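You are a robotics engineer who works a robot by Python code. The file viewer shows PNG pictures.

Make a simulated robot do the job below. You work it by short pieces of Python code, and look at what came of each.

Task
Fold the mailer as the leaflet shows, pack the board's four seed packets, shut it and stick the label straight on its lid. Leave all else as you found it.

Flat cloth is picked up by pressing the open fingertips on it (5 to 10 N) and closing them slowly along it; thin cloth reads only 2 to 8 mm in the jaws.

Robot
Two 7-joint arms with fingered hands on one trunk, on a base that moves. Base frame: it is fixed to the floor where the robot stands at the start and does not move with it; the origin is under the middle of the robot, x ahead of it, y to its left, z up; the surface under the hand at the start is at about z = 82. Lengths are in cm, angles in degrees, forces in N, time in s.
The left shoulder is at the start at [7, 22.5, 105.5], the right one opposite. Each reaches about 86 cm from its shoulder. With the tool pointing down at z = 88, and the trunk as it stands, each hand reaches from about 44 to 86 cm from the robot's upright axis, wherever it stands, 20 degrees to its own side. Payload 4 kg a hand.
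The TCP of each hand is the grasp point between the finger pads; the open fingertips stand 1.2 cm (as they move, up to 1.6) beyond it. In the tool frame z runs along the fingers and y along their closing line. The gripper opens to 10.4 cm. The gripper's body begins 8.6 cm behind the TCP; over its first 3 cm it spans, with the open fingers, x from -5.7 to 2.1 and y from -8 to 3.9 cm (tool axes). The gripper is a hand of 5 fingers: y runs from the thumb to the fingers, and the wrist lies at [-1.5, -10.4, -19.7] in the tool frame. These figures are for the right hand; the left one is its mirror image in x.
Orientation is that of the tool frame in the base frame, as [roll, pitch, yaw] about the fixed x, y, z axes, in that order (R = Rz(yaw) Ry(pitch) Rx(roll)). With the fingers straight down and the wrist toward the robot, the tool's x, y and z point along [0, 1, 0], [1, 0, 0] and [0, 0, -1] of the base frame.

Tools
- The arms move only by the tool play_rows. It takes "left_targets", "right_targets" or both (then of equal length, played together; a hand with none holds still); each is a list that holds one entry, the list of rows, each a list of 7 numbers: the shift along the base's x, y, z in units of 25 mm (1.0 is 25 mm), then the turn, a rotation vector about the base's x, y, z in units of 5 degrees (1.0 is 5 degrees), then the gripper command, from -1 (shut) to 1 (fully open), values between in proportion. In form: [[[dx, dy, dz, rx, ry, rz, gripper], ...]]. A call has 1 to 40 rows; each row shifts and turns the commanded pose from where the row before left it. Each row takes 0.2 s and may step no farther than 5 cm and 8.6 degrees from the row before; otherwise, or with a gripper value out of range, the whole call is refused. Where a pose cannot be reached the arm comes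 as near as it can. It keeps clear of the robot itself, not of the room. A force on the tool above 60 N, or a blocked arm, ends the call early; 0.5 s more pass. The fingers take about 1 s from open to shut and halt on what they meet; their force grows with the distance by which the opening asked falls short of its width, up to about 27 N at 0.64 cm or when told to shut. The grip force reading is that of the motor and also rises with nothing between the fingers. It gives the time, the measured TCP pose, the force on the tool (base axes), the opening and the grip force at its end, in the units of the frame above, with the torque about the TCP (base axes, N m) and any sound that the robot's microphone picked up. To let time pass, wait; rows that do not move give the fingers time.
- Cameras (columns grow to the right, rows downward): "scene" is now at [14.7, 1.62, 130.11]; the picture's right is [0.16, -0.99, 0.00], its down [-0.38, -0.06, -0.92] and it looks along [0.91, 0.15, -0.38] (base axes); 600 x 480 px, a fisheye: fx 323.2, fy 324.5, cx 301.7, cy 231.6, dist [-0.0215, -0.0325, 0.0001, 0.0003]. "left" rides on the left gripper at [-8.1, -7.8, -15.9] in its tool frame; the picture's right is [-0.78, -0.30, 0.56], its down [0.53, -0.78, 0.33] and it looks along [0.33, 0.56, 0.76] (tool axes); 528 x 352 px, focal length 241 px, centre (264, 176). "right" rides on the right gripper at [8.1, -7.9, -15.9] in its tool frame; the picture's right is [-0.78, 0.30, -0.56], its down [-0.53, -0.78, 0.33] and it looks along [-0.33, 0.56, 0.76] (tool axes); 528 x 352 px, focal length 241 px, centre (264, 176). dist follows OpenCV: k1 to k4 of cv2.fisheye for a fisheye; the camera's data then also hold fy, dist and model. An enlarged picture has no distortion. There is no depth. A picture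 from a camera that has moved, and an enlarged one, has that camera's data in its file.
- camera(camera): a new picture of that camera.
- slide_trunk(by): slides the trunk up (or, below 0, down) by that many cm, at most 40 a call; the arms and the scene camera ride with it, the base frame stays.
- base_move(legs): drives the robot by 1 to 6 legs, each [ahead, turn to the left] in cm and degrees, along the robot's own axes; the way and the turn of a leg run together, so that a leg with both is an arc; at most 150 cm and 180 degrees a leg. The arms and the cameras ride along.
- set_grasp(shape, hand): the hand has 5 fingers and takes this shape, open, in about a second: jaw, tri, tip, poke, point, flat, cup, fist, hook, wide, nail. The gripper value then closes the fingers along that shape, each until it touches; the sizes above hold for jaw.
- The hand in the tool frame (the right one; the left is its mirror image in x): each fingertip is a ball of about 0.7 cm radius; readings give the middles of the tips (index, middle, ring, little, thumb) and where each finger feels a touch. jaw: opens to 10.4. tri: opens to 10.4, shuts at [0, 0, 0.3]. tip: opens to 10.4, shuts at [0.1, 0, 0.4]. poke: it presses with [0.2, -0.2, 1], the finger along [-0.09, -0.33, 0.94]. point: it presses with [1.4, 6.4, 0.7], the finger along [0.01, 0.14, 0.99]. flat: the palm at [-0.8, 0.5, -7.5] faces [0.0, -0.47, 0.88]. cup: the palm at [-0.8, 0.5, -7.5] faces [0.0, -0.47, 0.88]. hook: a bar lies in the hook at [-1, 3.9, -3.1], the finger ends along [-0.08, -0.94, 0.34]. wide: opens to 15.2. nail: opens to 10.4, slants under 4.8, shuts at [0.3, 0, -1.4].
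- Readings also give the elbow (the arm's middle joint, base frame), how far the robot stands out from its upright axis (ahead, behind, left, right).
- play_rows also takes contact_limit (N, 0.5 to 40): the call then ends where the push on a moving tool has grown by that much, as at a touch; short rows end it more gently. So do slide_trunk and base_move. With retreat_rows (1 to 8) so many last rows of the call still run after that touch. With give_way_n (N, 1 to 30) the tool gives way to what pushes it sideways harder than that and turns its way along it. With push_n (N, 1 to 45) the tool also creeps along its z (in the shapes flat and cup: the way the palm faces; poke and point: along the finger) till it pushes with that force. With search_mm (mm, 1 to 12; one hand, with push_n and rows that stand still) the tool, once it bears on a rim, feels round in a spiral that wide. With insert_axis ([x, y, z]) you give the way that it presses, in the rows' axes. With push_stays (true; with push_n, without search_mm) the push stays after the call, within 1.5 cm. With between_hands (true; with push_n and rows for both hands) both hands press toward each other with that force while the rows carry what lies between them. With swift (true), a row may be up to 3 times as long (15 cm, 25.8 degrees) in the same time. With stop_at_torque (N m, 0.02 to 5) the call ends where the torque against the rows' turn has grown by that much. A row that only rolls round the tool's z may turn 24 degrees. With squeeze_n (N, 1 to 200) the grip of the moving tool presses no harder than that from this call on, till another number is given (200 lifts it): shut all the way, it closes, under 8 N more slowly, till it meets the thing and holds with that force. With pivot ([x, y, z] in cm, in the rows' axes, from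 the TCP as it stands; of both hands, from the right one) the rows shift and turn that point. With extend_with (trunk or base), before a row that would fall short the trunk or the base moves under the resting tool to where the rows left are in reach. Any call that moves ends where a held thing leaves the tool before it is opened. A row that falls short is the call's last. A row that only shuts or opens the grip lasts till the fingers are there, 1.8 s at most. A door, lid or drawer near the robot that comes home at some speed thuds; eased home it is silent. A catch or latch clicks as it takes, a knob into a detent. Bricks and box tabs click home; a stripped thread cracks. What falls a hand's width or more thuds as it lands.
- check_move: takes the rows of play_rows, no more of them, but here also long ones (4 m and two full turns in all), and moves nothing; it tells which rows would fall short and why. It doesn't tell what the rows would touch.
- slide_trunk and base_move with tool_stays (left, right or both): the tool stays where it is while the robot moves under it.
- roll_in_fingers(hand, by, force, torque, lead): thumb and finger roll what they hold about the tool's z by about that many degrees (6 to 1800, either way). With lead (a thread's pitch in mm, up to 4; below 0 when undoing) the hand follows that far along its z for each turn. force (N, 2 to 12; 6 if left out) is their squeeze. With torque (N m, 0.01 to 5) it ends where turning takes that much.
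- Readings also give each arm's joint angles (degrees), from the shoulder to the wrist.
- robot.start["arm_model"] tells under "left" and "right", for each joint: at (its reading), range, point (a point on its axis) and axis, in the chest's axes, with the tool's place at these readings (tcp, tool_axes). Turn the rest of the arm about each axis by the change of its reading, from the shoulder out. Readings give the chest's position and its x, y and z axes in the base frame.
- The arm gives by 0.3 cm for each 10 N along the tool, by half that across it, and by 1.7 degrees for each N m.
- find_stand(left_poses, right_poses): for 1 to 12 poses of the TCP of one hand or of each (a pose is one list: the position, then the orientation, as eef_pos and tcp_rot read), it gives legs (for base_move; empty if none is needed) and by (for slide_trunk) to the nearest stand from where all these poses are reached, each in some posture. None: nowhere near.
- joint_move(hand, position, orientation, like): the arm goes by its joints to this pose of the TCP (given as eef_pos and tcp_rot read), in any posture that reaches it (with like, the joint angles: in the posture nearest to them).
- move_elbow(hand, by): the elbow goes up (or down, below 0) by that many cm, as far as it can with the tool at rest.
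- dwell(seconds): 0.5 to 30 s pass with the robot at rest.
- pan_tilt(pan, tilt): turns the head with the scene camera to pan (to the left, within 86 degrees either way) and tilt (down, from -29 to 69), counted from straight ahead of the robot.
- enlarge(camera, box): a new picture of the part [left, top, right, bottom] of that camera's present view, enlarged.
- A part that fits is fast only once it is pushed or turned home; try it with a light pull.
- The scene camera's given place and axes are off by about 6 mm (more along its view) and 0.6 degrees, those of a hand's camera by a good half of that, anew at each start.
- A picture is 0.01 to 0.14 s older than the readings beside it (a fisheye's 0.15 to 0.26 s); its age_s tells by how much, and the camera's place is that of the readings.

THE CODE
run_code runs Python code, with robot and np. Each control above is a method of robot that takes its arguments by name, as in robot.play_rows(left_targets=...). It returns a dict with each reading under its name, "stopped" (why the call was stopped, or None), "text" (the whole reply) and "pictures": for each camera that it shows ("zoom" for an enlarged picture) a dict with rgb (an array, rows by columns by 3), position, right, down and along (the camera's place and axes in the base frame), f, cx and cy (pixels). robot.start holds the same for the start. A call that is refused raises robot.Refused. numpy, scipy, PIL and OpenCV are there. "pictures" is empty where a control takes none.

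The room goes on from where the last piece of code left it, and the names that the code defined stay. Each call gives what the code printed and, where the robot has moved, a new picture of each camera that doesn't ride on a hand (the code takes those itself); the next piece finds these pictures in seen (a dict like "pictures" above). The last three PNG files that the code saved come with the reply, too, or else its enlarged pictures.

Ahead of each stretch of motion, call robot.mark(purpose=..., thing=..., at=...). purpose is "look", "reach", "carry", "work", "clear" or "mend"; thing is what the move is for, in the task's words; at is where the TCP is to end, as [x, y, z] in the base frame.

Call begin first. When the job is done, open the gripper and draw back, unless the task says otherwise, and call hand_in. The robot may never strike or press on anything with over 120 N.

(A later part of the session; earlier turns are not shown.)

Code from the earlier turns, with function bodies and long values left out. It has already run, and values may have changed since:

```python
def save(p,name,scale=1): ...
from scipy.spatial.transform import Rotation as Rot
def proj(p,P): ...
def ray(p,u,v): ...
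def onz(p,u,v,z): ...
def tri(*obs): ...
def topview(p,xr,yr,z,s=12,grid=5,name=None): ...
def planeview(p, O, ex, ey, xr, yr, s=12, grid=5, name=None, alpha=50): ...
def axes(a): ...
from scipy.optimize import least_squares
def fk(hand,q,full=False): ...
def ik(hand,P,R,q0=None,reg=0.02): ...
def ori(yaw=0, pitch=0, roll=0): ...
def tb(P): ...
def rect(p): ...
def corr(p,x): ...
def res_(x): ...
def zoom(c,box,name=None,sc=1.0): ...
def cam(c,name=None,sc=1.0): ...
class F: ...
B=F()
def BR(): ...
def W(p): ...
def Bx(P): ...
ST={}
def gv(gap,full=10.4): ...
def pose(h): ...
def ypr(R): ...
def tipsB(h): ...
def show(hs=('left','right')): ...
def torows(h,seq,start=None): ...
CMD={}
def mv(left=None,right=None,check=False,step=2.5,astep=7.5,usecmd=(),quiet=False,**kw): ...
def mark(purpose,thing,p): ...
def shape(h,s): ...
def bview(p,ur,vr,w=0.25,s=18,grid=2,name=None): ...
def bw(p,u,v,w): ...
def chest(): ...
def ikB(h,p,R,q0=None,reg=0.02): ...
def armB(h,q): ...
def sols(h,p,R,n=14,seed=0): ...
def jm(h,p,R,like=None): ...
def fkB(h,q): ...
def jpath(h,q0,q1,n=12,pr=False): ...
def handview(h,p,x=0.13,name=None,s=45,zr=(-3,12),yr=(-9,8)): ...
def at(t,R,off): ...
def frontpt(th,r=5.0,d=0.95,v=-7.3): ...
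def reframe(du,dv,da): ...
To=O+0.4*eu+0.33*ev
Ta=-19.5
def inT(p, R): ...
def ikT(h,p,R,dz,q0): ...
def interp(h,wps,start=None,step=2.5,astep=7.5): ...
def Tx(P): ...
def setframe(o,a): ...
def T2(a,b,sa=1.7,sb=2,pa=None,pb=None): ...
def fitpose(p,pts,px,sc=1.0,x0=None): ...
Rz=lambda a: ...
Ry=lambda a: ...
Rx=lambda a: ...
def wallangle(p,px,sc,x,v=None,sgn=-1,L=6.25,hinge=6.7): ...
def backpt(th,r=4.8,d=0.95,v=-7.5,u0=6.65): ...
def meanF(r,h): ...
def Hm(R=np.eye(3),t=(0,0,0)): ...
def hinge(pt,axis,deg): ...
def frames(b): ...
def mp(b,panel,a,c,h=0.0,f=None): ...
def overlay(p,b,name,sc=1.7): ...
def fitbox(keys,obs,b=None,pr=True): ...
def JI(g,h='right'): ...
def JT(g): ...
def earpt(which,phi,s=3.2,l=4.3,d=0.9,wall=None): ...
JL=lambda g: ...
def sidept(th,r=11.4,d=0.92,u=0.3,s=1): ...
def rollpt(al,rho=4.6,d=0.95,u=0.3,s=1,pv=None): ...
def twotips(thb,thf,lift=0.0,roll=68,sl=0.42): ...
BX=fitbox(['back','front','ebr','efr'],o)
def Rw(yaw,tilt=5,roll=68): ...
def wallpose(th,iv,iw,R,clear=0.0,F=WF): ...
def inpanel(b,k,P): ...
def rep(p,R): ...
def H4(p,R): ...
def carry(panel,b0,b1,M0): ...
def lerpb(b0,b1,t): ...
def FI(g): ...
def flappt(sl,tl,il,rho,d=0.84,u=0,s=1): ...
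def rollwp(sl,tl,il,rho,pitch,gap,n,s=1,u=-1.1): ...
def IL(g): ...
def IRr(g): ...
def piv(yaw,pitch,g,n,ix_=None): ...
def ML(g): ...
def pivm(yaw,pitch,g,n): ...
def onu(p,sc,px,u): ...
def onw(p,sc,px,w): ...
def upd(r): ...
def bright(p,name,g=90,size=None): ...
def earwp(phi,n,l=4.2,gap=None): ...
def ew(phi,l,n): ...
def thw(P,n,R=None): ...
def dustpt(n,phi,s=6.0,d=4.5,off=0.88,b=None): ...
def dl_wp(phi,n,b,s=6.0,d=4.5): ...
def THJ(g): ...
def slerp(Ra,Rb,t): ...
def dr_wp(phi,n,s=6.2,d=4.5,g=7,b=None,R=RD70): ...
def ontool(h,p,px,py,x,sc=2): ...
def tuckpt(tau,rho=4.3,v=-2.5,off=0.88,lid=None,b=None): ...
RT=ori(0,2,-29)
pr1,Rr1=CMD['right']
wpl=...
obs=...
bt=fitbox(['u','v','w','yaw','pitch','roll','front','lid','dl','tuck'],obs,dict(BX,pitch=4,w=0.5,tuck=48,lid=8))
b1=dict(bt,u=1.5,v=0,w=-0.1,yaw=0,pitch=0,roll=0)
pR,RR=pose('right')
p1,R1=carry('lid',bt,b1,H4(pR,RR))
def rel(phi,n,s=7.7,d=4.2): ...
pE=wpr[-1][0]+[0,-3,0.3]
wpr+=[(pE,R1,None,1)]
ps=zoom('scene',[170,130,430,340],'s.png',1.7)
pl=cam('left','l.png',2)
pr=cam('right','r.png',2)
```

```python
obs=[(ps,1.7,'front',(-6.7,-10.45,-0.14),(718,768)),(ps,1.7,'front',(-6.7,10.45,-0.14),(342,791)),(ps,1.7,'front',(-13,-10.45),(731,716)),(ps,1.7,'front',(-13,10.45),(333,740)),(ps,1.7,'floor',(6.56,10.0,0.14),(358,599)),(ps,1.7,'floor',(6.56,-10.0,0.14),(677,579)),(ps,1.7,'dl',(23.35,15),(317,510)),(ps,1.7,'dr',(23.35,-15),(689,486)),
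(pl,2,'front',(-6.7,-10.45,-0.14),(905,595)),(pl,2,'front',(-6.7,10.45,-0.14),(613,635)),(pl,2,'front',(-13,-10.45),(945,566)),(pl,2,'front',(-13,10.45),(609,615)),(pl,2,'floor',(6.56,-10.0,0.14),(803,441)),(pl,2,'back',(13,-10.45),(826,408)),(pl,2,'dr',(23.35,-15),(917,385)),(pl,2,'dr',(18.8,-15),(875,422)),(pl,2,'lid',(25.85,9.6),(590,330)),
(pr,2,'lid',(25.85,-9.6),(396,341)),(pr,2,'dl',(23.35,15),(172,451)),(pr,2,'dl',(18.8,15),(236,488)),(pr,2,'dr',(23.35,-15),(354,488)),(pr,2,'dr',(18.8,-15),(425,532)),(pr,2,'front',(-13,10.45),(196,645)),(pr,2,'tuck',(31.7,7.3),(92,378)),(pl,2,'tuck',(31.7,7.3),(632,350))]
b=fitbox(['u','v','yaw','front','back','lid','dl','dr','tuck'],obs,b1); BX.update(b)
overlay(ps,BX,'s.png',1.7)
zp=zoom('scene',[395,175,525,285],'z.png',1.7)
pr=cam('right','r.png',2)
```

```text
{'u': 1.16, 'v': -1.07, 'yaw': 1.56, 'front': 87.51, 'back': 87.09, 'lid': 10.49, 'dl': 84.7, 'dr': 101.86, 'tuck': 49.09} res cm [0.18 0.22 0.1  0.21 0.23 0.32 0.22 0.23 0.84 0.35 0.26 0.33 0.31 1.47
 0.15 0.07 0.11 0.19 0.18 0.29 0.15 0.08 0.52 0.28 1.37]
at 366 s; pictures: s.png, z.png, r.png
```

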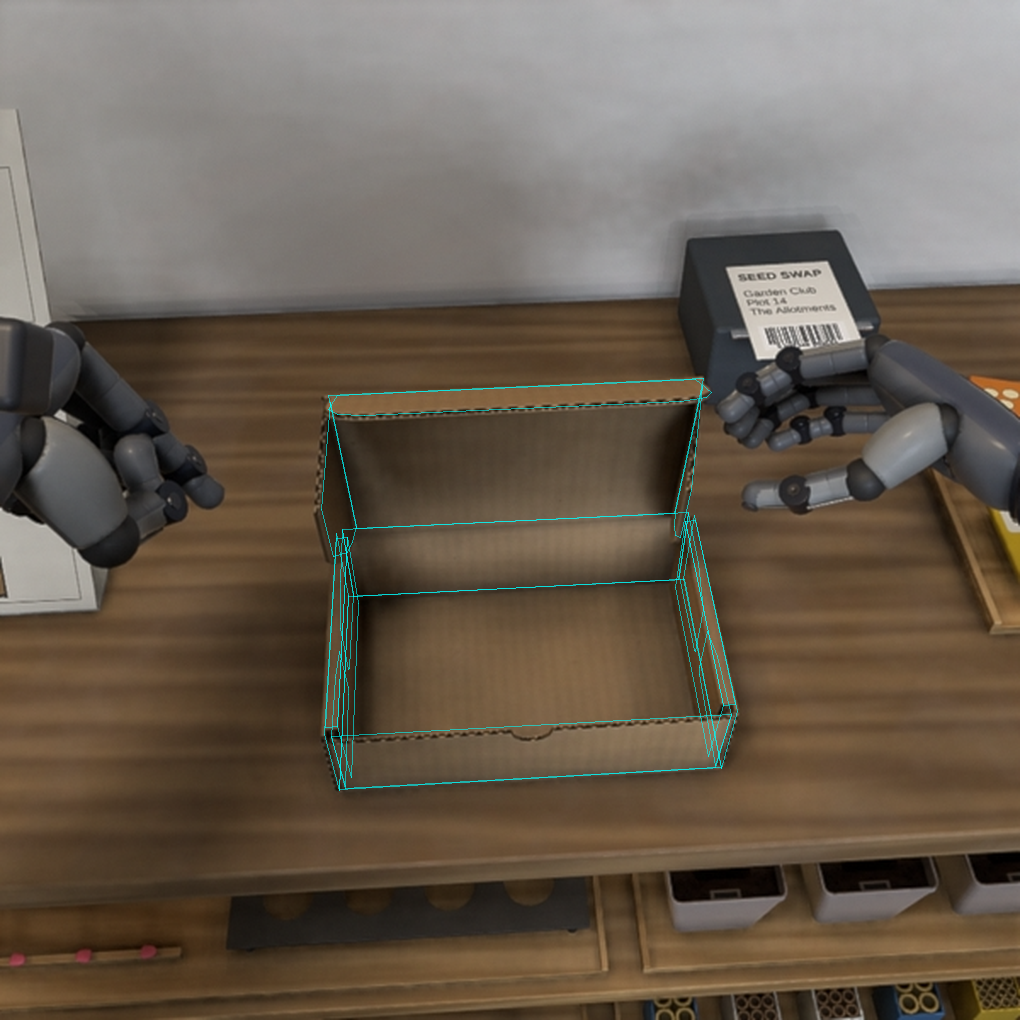

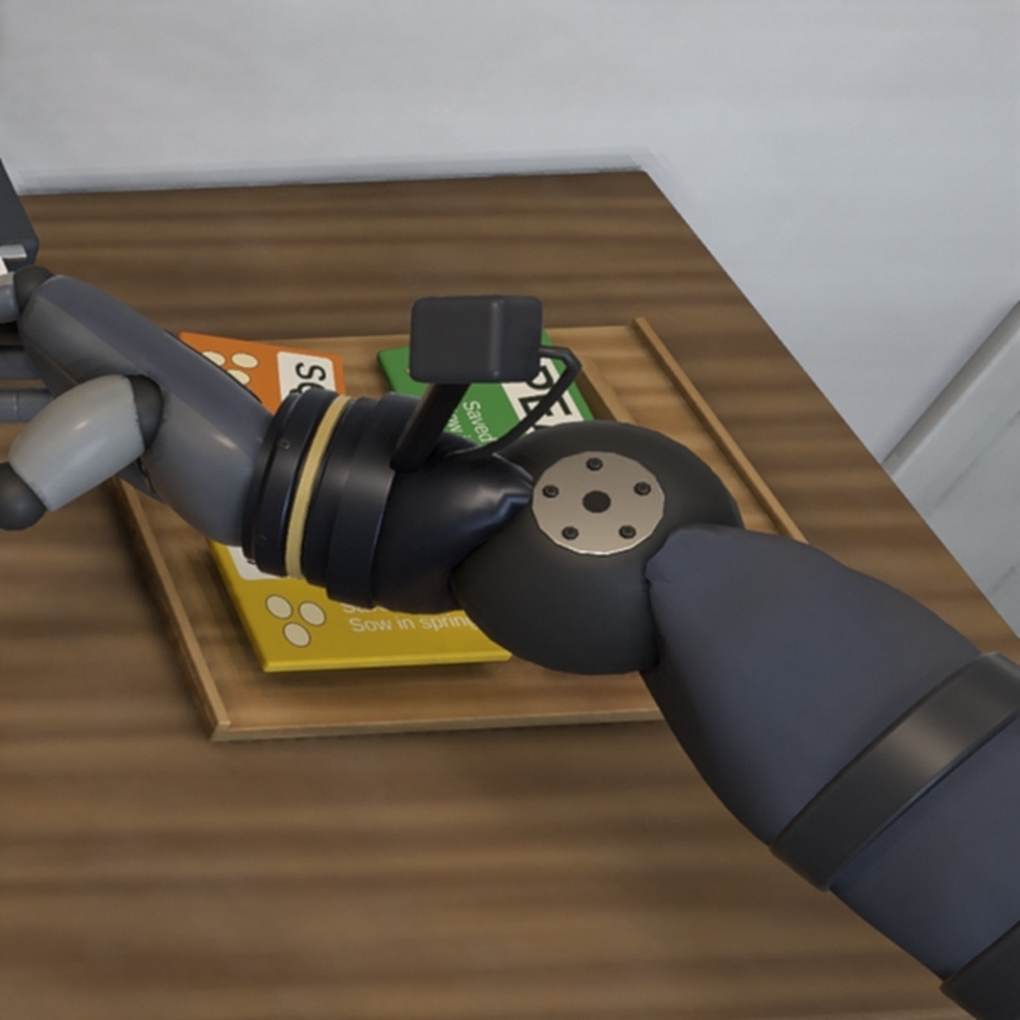

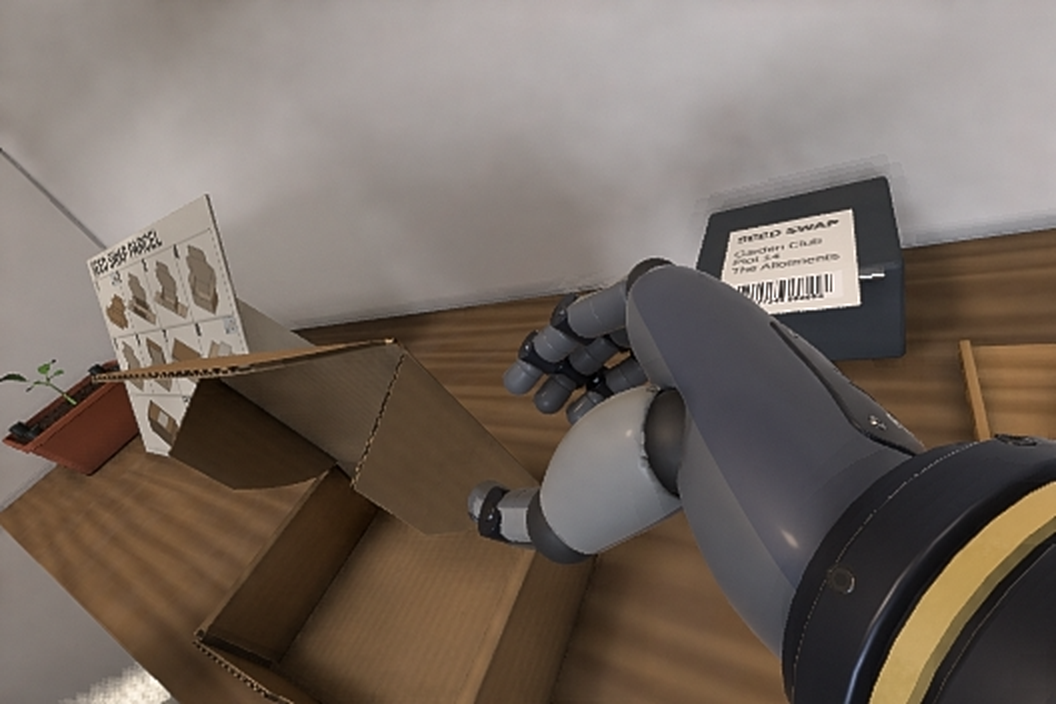

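```python
reframe(BX['u'],BX['v'],BX['yaw']); BX.update(u=0,v=0,yaw=0); print(B.o,B.a)
def Tw(u,v,w=0):
    a=np.radians(Ta); return np.array(To,float)+np.array([u*np.cos(a)-v*np.sin(a),u*np.sin(a)+v*np.cos(a),w])
print(To,Tx(Tw(10,-41,1)))
for n,(u,v) in dict(corn=(10,-41),bean=(10,-54),squash=(20,-41),pea=(20,-52)).items(): print(n,np.round(Bx(Tw(u,v)),1))
pc=Bx(Tw(10,-41)); R0=ori(-1,0,0)
pS=np.array([pc[0]-1,pc[1],11.0])
pR,RR=pose('right')
wpr=[(pR+[0.5,-7,0.8],slerp(RR,R0,0.25),gv(5),3),(pS,R0,gv(9.3),8)]
mv(right=wpr+[(pS+[0,0,-9],R0,gv(9.3),3)],check=True)
mark('reach','SWEETCORN seed packet',pS)
mv(right=wpr)
pr=cam('right','r.png',2); zp=zoom('scene',[395,175,525,285],'z.png',1.7); pl=cam('left','l.png',2)
```

```text
[57.19163684 22.2105195  82.        ] -18.19708269601367
[57.43404    26.53602494 82.        ] [ 10. -41.   1.]
corn [  7.9 -37.    0. ]
bean [  7.6 -50.    0. ]
squash [ 17.9 -37.3   0. ]
pea [ 17.7 -48.3   0. ]
14 rows: every row is in reach
right fingertips at the last pose, as now bent (base frame): [[54.9, -15.3, 83.5], [54.3, -16.9, 83.5], [53.9, -18.5, 83.9], [53.6, -20.1, 85.1], [49.7, -14.2, 83.6]]
t 369.0 stopped: None
  > right joints allow a turn about the tool's z of: [160.0, -110.0]
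 right: p [  6.82 -37.01  10.78] ypr [-1.  -0.1  0.4] F [-0.3 -0.1  0. ] gap 9.46 gf 0.1 idx [ 12.12 -36.52  10.47] thumb [  1.4  -36.91  10.45] q [ 61  62 -66  92  59 -55  31]
at 369 s; pictures: scene, r.png, z.png, l.png
```

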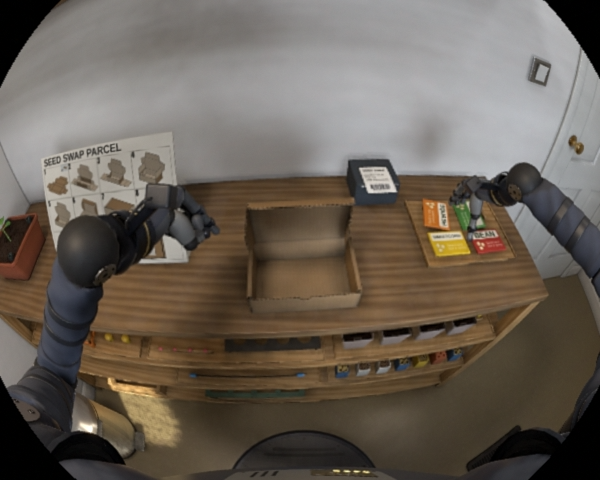

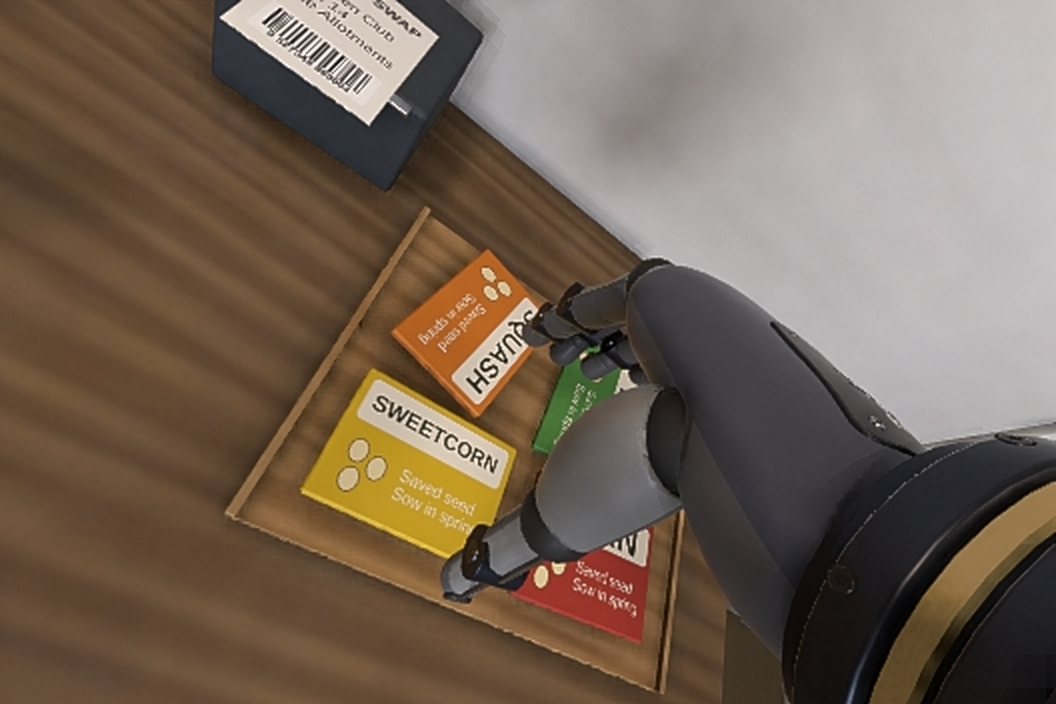

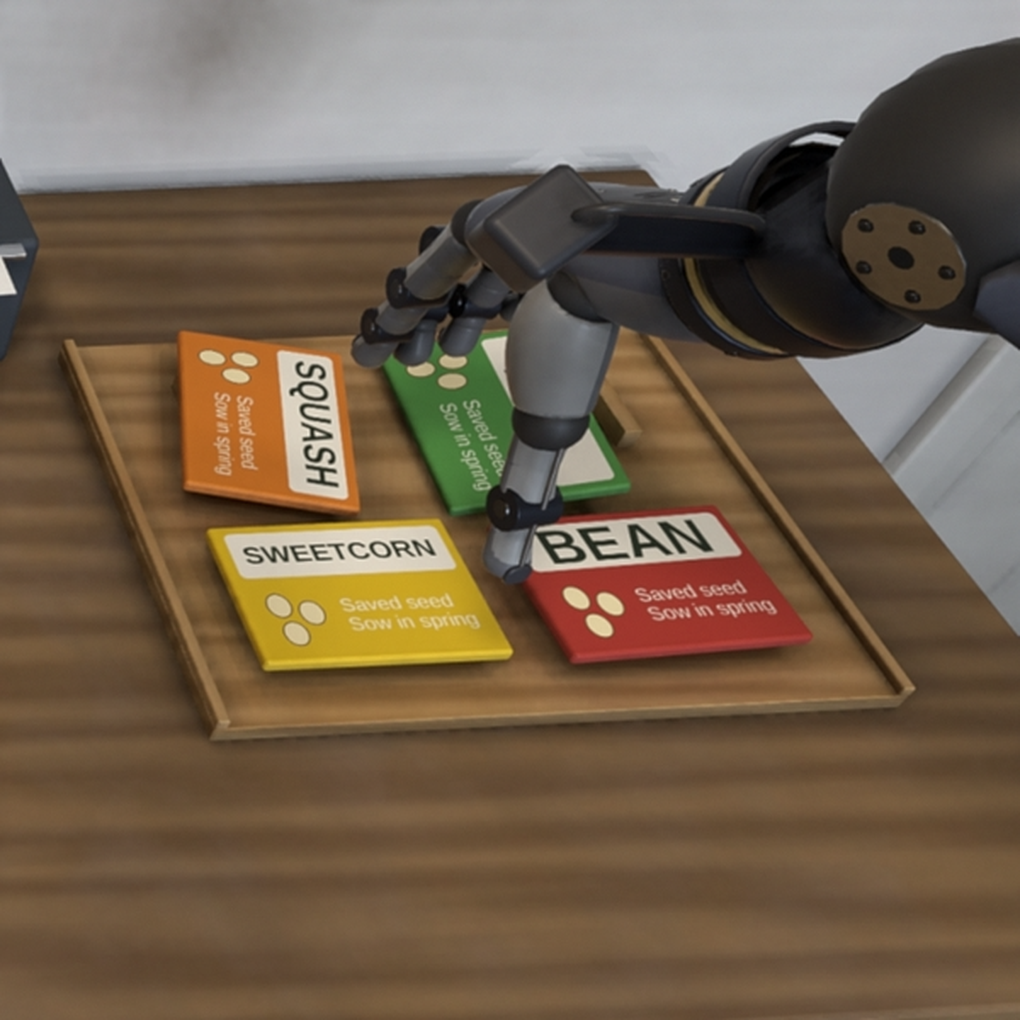

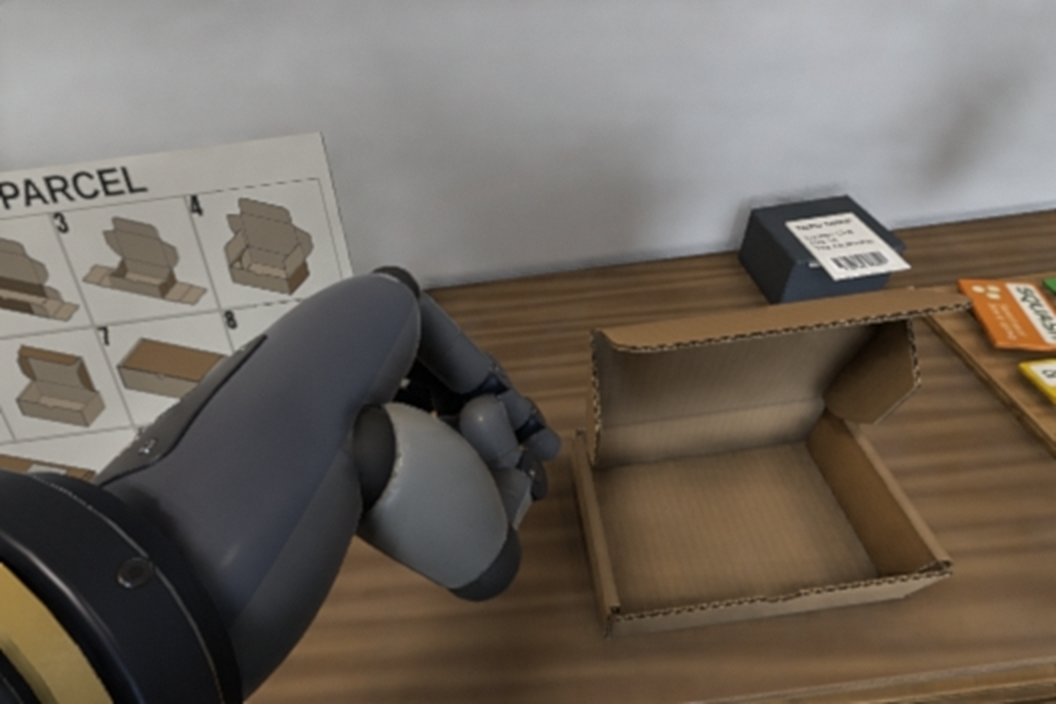

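```python
za=zoom('right',[110,110,350,350],'za.png',2.5); print(za['rgb'].shape)
zb=zoom('right',[140,170,270,290],'zb.png',2.0)
zq=zoom('scene',[412,190,512,265],'zq.png',1.7)
```

```text
(352, 528, 3)
at 369 s; pictures: za.png, zb.png, zq.png
```

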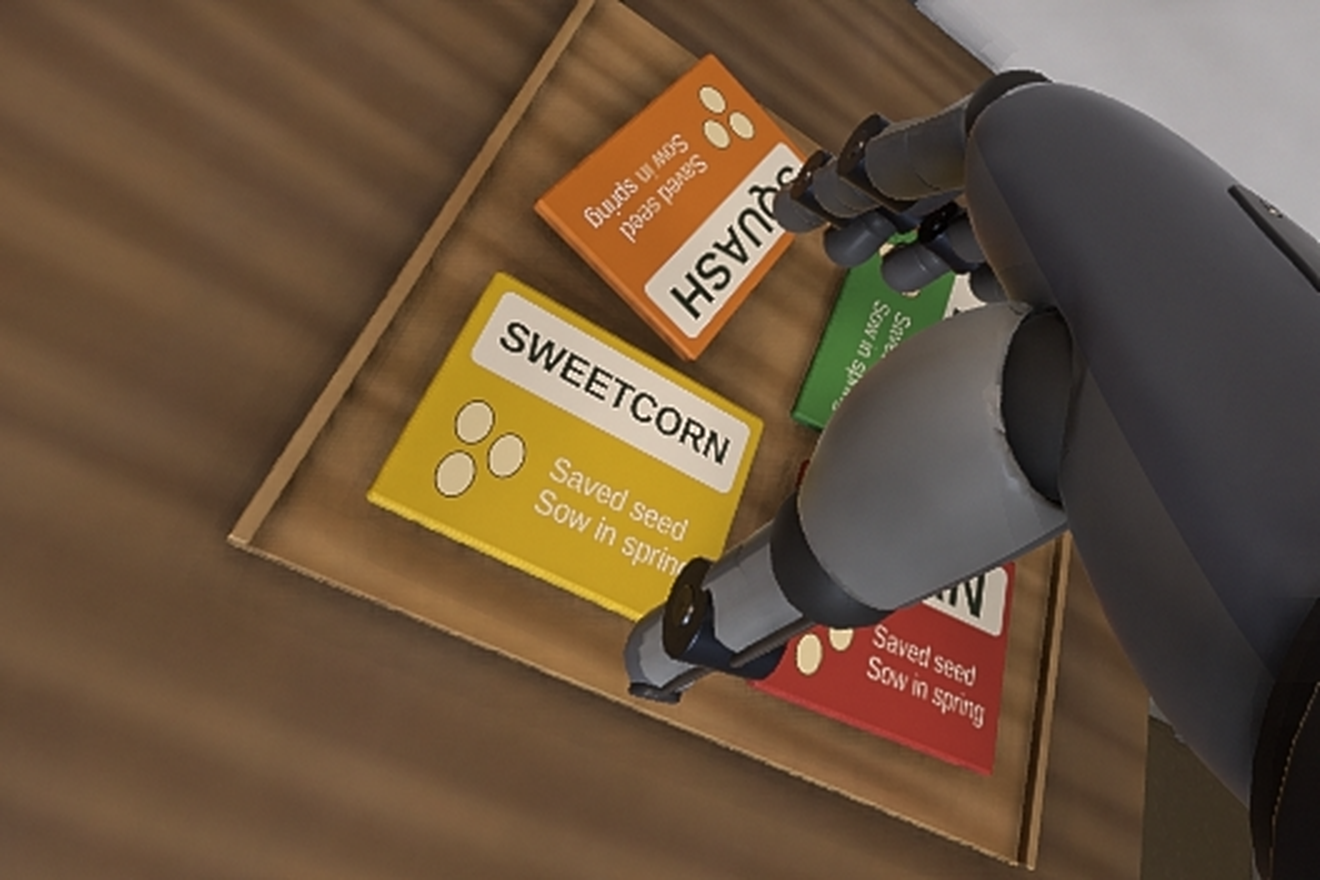

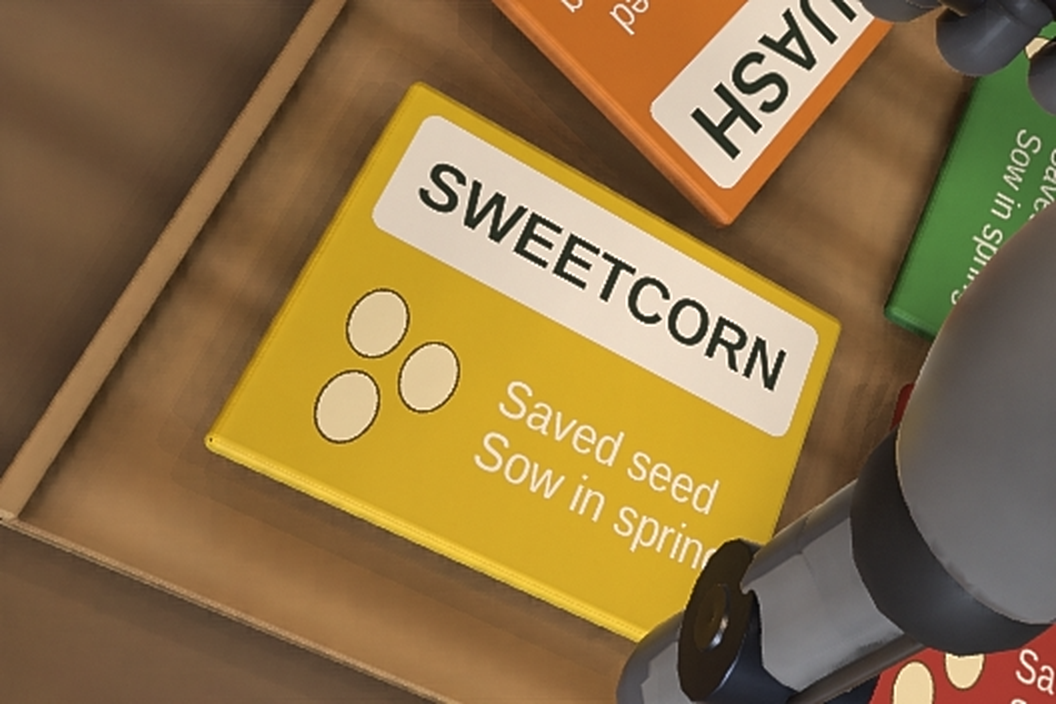

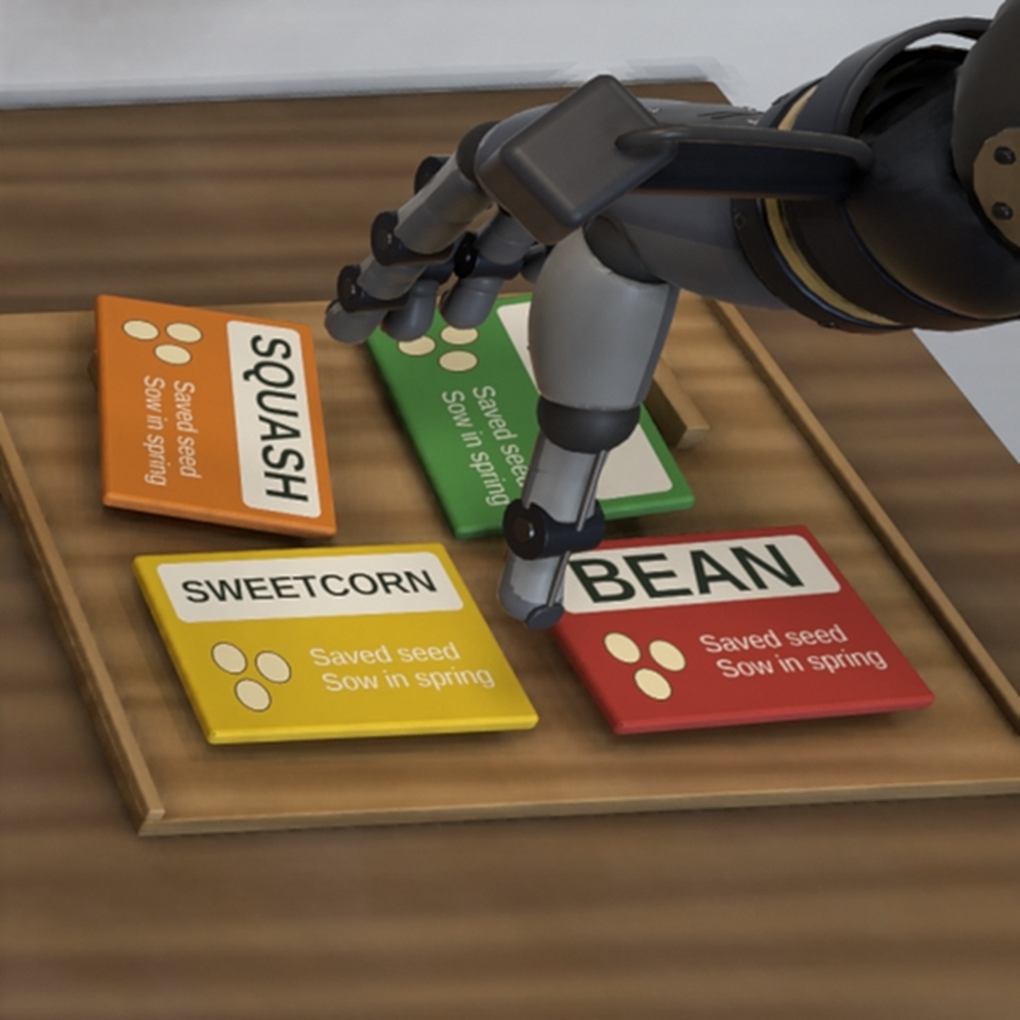

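```python
def T2(a,c): 
    X,e=tri((za,a[0]/2.5,a[1]/2.5),(zq,c[0]/1.7,c[1]/1.7)); return Bx(X),e
PK_={}
for nm,a,c in [('corn nl',(369,494),(211,735)),('corn fl',(501,274),(135,557)),('corn fr',(762,422),(443,546)),
 ('corn seed1',(474,422),(229,659)),('corn seed2',(506,455),(273,667)),('corn seed3',(455,474),(252,695)),
 ('sq nl',(537,206),(105,499)),('sq fl',(711,56),(98,297)),('sq nr',(694,356),(335,529)),('sq seed1',(712,100),(141,329)),('sq seed2',(741,125),(183,332)),('sq seed3',(716,134),(172,353)),
 ('pea nl',(794,414),(457,531)),('bean nr',(991,771),(932,701)),('bean seed3',(809,655),(653,684)),
 ('rim nl',(231,540),(144,822)),('board nl',(250,545),(165,818))]:
    X,e=T2(a,c); PK_[nm]=X; print(nm,np.round(X,2),np.round(e,2))
```

```text
corn nl [  3.48 -31.39   1.94] [0.11 0.11]
corn fl [ 10.55 -31.55   1.83] [0.16 0.16]
corn fr [ 10.3  -41.23   2.1 ] [0.03 0.03]
corn seed1 [  6.18 -32.86   2.09] [0.09 0.09]
corn seed2 [  5.73 -34.03   2.17] [0.09 0.09]
corn seed3 [  4.74 -33.03   2.14] [0.11 0.11]
sq nl [ 13.28 -31.53   1.6 ] [0.14 0.14]
sq fl [ 23.11 -34.54   1.34] [0.08 0.08]
sq nr [ 11.16 -38.11   2.12] [0.08 0.08]
sq seed1 [ 20.87 -35.19   1.84] [0.1 0.1]
sq seed2 [ 20.72 -36.64   1.77] [0.08 0.08]
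sq seed3 [ 19.64 -35.86   1.83] [0.11 0.11]
pea nl [ 11.58 -42.68   1.26] [0.11 0.11]
bean nr [  3.38 -53.32   2.09] [0.1 0.1]
bean seed3 [  4.24 -44.98   2.44] [0.08 0.08]
rim nl [  1.56 -29.23   0.37] [0.15 0.15]
board nl [  1.54 -29.71   0.62] [0.08 0.08]
at 369 s; pictures: none, as the robot has not moved
```

```python
print('board corner bottom by scene',np.round(Bx(onz(zq,140/1.7,836/1.7,82)),2))
for w in (0,0.5,1,1.5): print(w,np.round(Bx(onz(za,229/2.5,543/2.5,82+w)),2), np.round(Bx(onz(zq,144/1.7,822/1.7,82+w)),2))
zd=zoom('scene',[340,150,420,220],'zd.png',1.5); ze=zoom('right',[95,0,255,120],'ze.png',2)
zf=zoom('right',[105,225,165,285],'zf.png',2)
```

```text
board corner bottom by scene [  1.42 -29.04   0.  ]
0 [  1.41 -29.35   0.  ] [  1.9  -29.33   0.  ]
0.5 [  1.37 -29.34   0.5 ] [  1.57 -29.06   0.5 ]
1 [  1.32 -29.33   1.  ] [  1.24 -28.79   1.  ]
1.5 [  1.28 -29.32   1.5 ] [  0.9  -28.51   1.5 ]
at 369 s; pictures: zd.png, ze.png, zf.png
```

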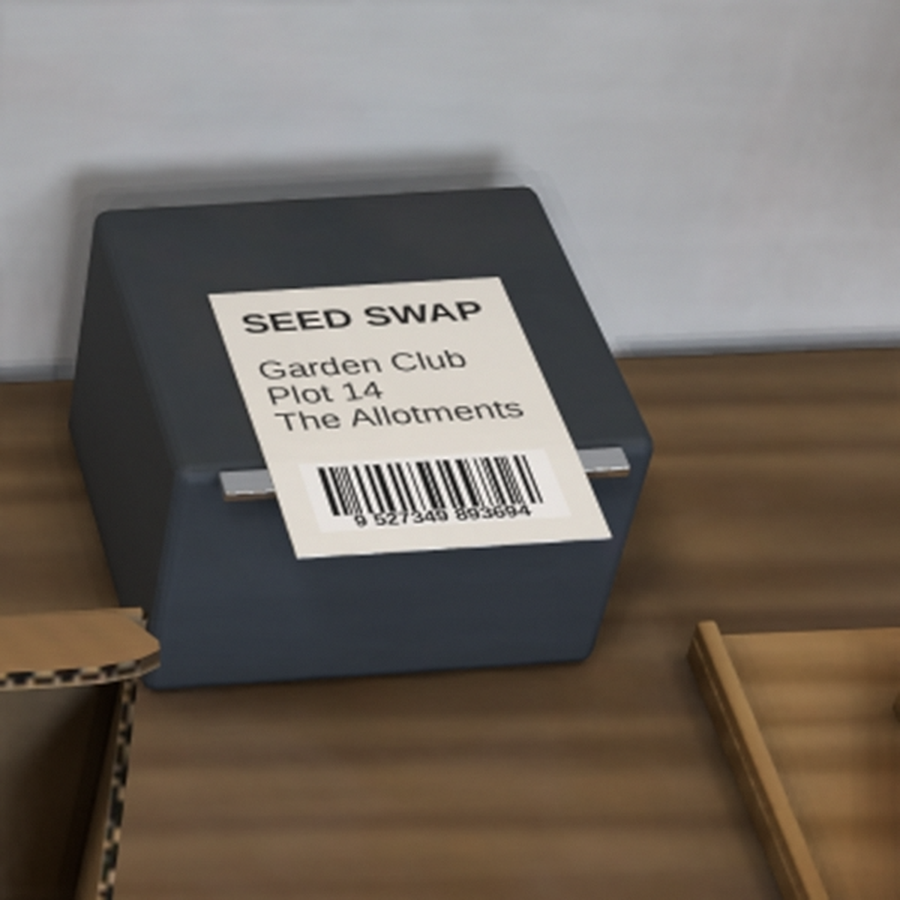

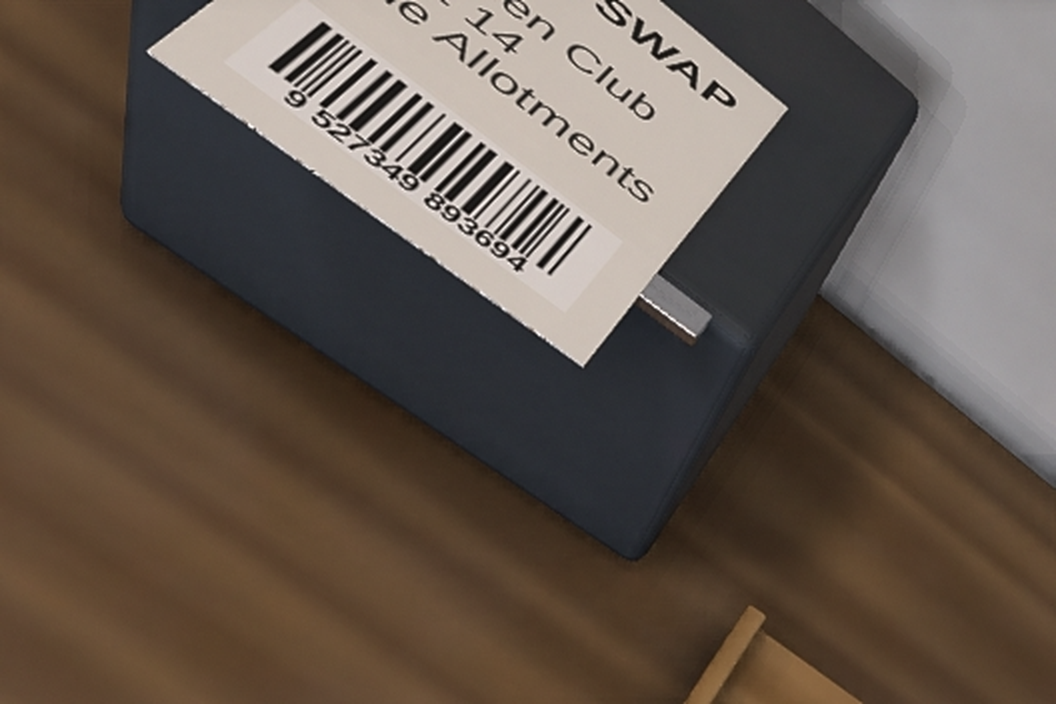

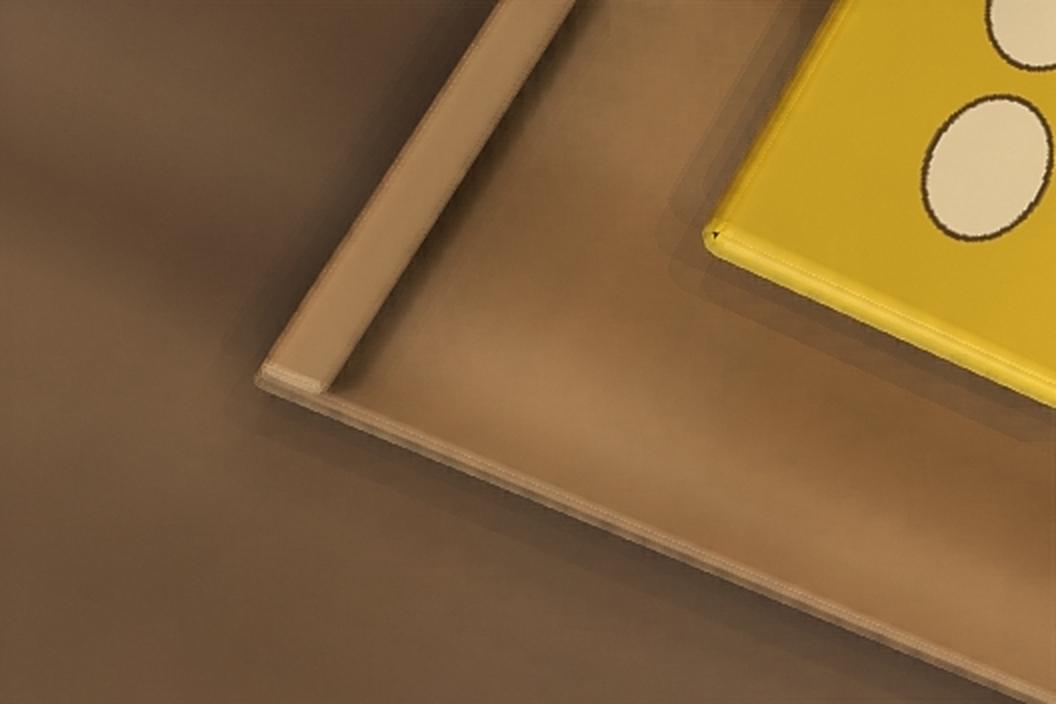

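```python
def fitpk(obs,x0,L=9.75,Wd=7.1):
    def f(x):
        R=Rot.from_euler('ZYX',x[3:6],degrees=True).as_matrix(); out=[]
        for p,sc,(a,c),px,dv in obs:
            P=W(x[:3]+R@np.array([a*Wd/2,c*L/2,0])+[0,dv,0]); out+=list((proj(p,P)-np.array(px)/sc)*np.linalg.norm(P-p['position'])/p['f'])
        return np.r_[out,0.01*x[4],0.01*x[5]]
    s=least_squares(f,x0); print(np.round(s.x,2),np.round(np.hypot(s.fun[:-2:2],s.fun[1:-2:2]),2)); return s.x
# (a,c): a=+1 toward the title edge, c=+1 left when reading
corn=fitpk([(za,2.5,(-1,1),(369,494),0),(za,2.5,(1,1),(501,274),0),(za,2.5,(1,-1),(762,422),0),(zq,1.7,(-1,1),(211,735),.3),(zq,1.7,(1,1),(135,557),.3),(zq,1.7,(1,-1),(443,546),.3),(zq,1.7,(-1,-1),(537,720),.3)],[7,-36,2,0,0,0])
squash=fitpk([(za,2.5,(-1,-1),(537,206),0),(za,2.5,(-1,1),(711,56),0),(za,2.5,(1,-1),(694,356),0),(zq,1.7,(-1,-1),(105,499),.3),(zq,1.7,(-1,1),(98,297),.3),(zq,1.7,(1,-1),(335,529),.3),(zq,1.7,(1,1),(311,326),.3)],[17,-36,2,-107,0,0])
pea=fitpk([(za,2.5,(-1,-1),(794,414),0),(zq,1.7,(-1,-1),(457,531),.3),(zq,1.7,(1,-1),(693,499),.3),(zp,1.7,(-1,-1),(451,511),.3),(zq,1.7,(-1,1),(358,318),.3)],[17,-46,2,-85,0,0])
bean=fitpk([(za,2.5,(-1,-1),(991,771),0),(zq,1.7,(-1,-1),(932,701),.3),(zq,1.7,(-1,1),(617,728),.3),(zq,1.7,(1,-1),(806,526),.3),(za,2.5,(1,1),(802,462),0)],[7,-48,2,2,0,0])
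p0,R0_=pose('right')
for nm,x in (('squash',squash),('pea',pea),('bean',bean)):
    for yw in ([x[3]+180,x[3]] if nm!='bean' else [x[3]]):
        print(nm,round(yw)); mv(right=[((x[0],x[1],10),ori(yw,0,0),1,14),((x[0],x[1],2.2),ori(yw,0,0),1,3)],check=True)
```

```text
[  6.77 -36.38   2.23  -1.2    1.48  -0.79] [0.03 0.13 0.12 0.02 0.07 0.09 0.06]
[  16.75  -36.33    2.09 -106.96   -2.04    0.5 ] [0.16 0.07 0.16 0.07 0.08 0.11 0.05]
[ 16.15 -46.48   2.28 -93.62 -12.27   1.95] [0.03 0.04 0.06 0.03 0.04]
[  6.75 -48.55   1.87   1.71   0.77  -2.18] [0.12 0.07 0.15 0.17 0.23]
squash 73
17 rows: right hand would fall short: row 13, 14, 15, 16, 17 (row 13: the arm is stretched; short by 0.8 cm and 5.0 degrees; no clear posture reaches the last pose from here; it does with the base 10.0 cm ahead and 0.0 to the left and the trunk moved by -15.0; with extend_with the robot looks for a place from which the rows are in reach)
right fingertips at the last pose, as now bent (base frame): [[64.4, -12.9, 83.9], [65.8, -13.9, 83.9], [67.3, -14.8, 84.2], [68.4, -15.7, 86.0], [58.8, -22.0, 84.0]]
squash -107
17 rows: right hand would fall short: row 14, 15, 16, 17 (row 14: the arm is stretched; short by 0.6 cm and 5.0 degrees; no clear posture reaches the last pose from here; it does with the base 10.0 cm ahead and 0.0 to the left; it does with the tool turned by [5.0, -30.0, 0.0] degrees about the base axes; with extend_with the robot looks for a place from which the rows are in reach)
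right fingertips at the last pose, as now bent (base frame): [[59.3, -22.3, 83.9], [58.0, -21.3, 83.9], [56.5, -20.4, 84.2], [55.3, -19.4, 86.0], [65.0, -13.2, 84.0]]
pea 86
17 rows: right hand would fall short: row 10, 11, 12, 13, 14, 15, 16, 17 (row 10: the arm is stretched; short by 0.9 cm and 5.0 degrees; no clear posture reaches the last pose from here; it does with the base 20.0 cm ahead and 0.0 to the left; with extend_with the robot looks for a place from which the rows are in reach)
right fingertips at the last pose, as now bent (base frame): [[59.5, -21.8, 83.9], [61.1, -22.4, 83.9], [62.7, -23.0, 84.2], [64.1, -23.6, 86.0], [56.1, -32.0, 84.0]]
pea -94
17 rows: right hand would fall short: row 15, 16, 17 (row 15: joint 4 at its end (1 is at the shoulder); short by 2.7 cm and 0.0 degrees; the last pose is in reach with the trunk moved by -10.0 cm; with extend_with the robot looks for a place from which the rows are in reach)
right fingertips at the last pose, as now bent (base frame): [[56.7, -32.1, 83.9], [55.1, -31.5, 83.9], [53.5, -30.9, 84.2], [52.2, -30.3, 86.0], [60.1, -21.9, 84.0]]
bean 2
17 rows: every row is in reach
right fingertips at the last pose, as now bent (base frame): [[53.9, -26.9, 83.9], [53.4, -28.5, 83.9], [53.0, -30.2, 84.2], [52.5, -31.6, 86.0], [43.4, -24.5, 84.0]]
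at 369 s; pictures: scene
```

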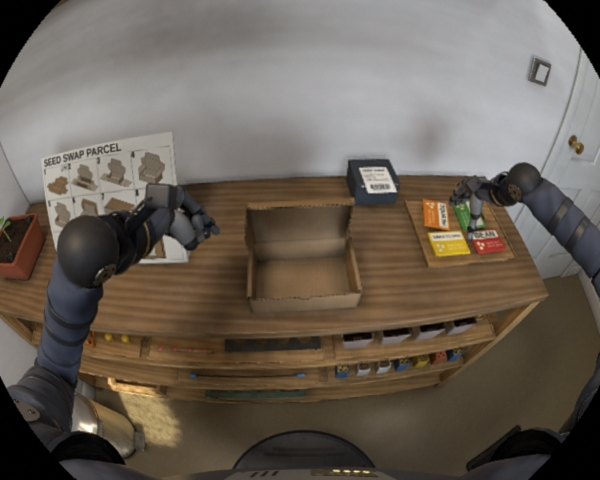

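```python
def PW(p,R): return [float(x) for x in np.r_[W(p),Rot.from_matrix(BR()@R).as_euler('xyz',degrees=True)]]
print('base',np.round(Bx([9.11,41.31,82]),1),-21.8-B.a)
c,A=chest(); print('shoulder',np.round(Bx(c+A@np.array(robot.start['arm_model']['right']['point'][1])),1))
rp=[PW((16.75,-36.3,2.2),ori(73,0,0)),PW((16.15,-46.5,2.2),ori(86,0,0)),PW((16.15,-46.5,9),ori(86,0,0)),PW((-1,0,1.5),ori(0,0,0)),PW((-3,0,10),ori(0,10,0)),PW((6.8,-36.4,2.2),ori(0,0,0))]
print(robot.find_stand(right_poses=rp)['text'])
def tilt(R,a): return R@Ry(a)
for nm,x in (('squash',squash),('pea',pea)):
    for a in (-20,-30,-40):
        R=tilt(ori(x[3]+180,0,0),a); print(nm,a,np.round(R[:,2],2)); 
        r=robot.check_move(right_targets=[torows('right',interp('right',[((x[0],x[1],9),R,1,14),((x[0],x[1],2.2),R,1,3)]))])['text']; print(r.split('\n')[0][:330])
```

```text
base [-51.6   3.1   0. ] -3.602917303986331
shoulder [-46.  -20.   39.6]
legs: [[0.0, -71.6], [23.72, 0.0], [0.0, 101.6]]
by: -10.0
squash -20 [ 0.33 -0.1  -0.94]
every row is in reach
squash -30 [ 0.48 -0.15 -0.87]
every row is in reach
squash -40 [ 0.61 -0.19 -0.77]
every row is in reach
pea -20 [ 0.34 -0.02 -0.94]
right hand would fall short: row 12, 13, 14, 15, 16, 17 (row 12: the arm is stretched; short by 0.3 cm and 2.0 degrees; no clear posture reaches the last pose from here; it does with the base 10.0 cm ahead and 0.0 to the left and the trunk moved by -15.0; with extend_with the robot looks for a place from which the rows are in re
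pea -30 [ 0.5  -0.03 -0.87]
right hand would fall short: row 14, 15, 16, 17 (row 14: the arm is stretched; short by 0.9 cm and 5.0 degrees; no clear posture reaches the last pose from here; it does with the base 10.0 cm ahead and 0.0 to the left; it does with the tool turned by [-25.0, -13.0, -11.0] degrees about the base axes; with extend_with the robot l
pea -40 [ 0.64 -0.04 -0.77]
right hand would fall short: row 16, 17 (row 16: joint 4 at its end (1 is at the shoulder); short by 1.2 cm and 0.0 degrees; the last pose is in reach with the trunk moved by -5.0 cm; with extend_with the robot looks for a place from which the rows are in reach)
at 369 s; pictures: scene
```

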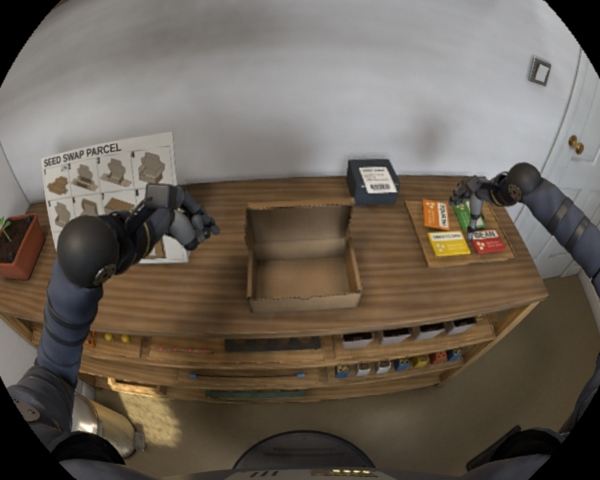

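```python
def chk(wp,h='right'):
    s=interp(h,wp); 
    r=robot.check_move(**{h+'_targets':[torows(h,s)]})['text']; print(len(s),r.split('\n')[0][:400])
for a in (-15,-20):
    Rs=tilt(ori(73,0,0),a)
    for yb_,pt in ((0,0),(8,0),(8,6)):
        Rb=tilt(ori(yb_,pt,0),a); print(a,yb_,pt,end=' ')
        chk([((16.75,-36.3,8),Rs,1,10),((16.75,-36.3,1.9),Rs,1,2),((14,-34,9),Rs,1,2),((-7,-16,11),slerp(Rs,Rb,0.7),1,8),((-4,-2,10),Rb,1,4),((-1,-1,1.4),Rb,1,3)])
Rp=ori(-94,0,0)
for a in (0,10,15): print('pea',a,end=' '); chk([((16.15,-46.5,9),tilt(Rp,a),1,14),((16.15,-46.5,2),tilt(Rp,a),1,3)])
```

```text
-15 0 0 29 every row is in reach
-15 8 0 29 every row is in reach
-15 8 6 29 every row is in reach
-20 0 0 29 every row is in reach
-20 8 0 29 every row is in reach
-20 8 6 29 every row is in reach
pea 0 17 right hand would fall short: row 15, 16, 17 (row 15: the arm is stretched; short by 1.2 cm and 0.0 degrees; the last pose is in reach with the trunk moved by -10.0 cm; with extend_with the robot looks for a place from which the rows are in reach)
pea 10 17 every row is in reach
pea 15 17 every row is in reach
at 369 s; pictures: scene
```

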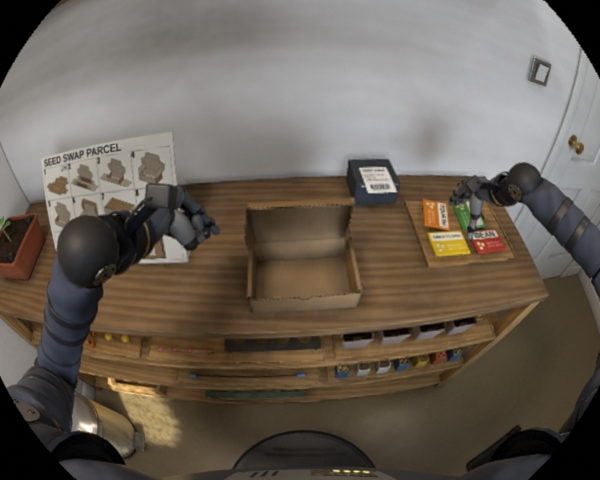

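```python
mark('reach','SQUASH seed packet',(16.75,-36.3,6.5))
shape('right','tri'); print(np.round(ST['right']['tips'],2))
Rs=tilt(ori(73,0,0),-15)
mv(right=[((16.6,-36.3,6.8),Rs,gv(9.0),10)])
print(np.round(ST['right']['tips'],2))
za2=zoom('right',[130,120,400,352],'za.png',2.5); zq2=zoom('scene',[412,190,512,265],'zq.png',1.5)
```

```text
[[ 0.84  5.81  0.23]
 [-0.85  5.95  0.42]
 [-2.45 -0.75 -5.3 ]
 [-3.73 -0.98 -5.56]
 [ 0.02 -5.93  0.19]]
t 372.6 stopped: None
  > right joints allow a turn about the tool's z of: [50.0, 0.0]
 right: p [ 16.56 -36.42   7.02] ypr [ 73.2   0.3 -15.2] F [-1.1  0.4 -0.9] gap 9.05 gf 0.1 idx [ 17.45 -31.31   6.33] thumb [ 15.06 -41.55   6.72] q [ 70  33 -60  30 104 -70 -98]
[[ 0.79  5.15  0.53]
 [-0.81  5.16  0.33]
 [-2.52 -0.74 -5.51]
 [-3.6  -0.84 -6.21]
 [ 0.03 -5.34  0.27]]
at 373 s; pictures: scene, za.png, zq.png
```

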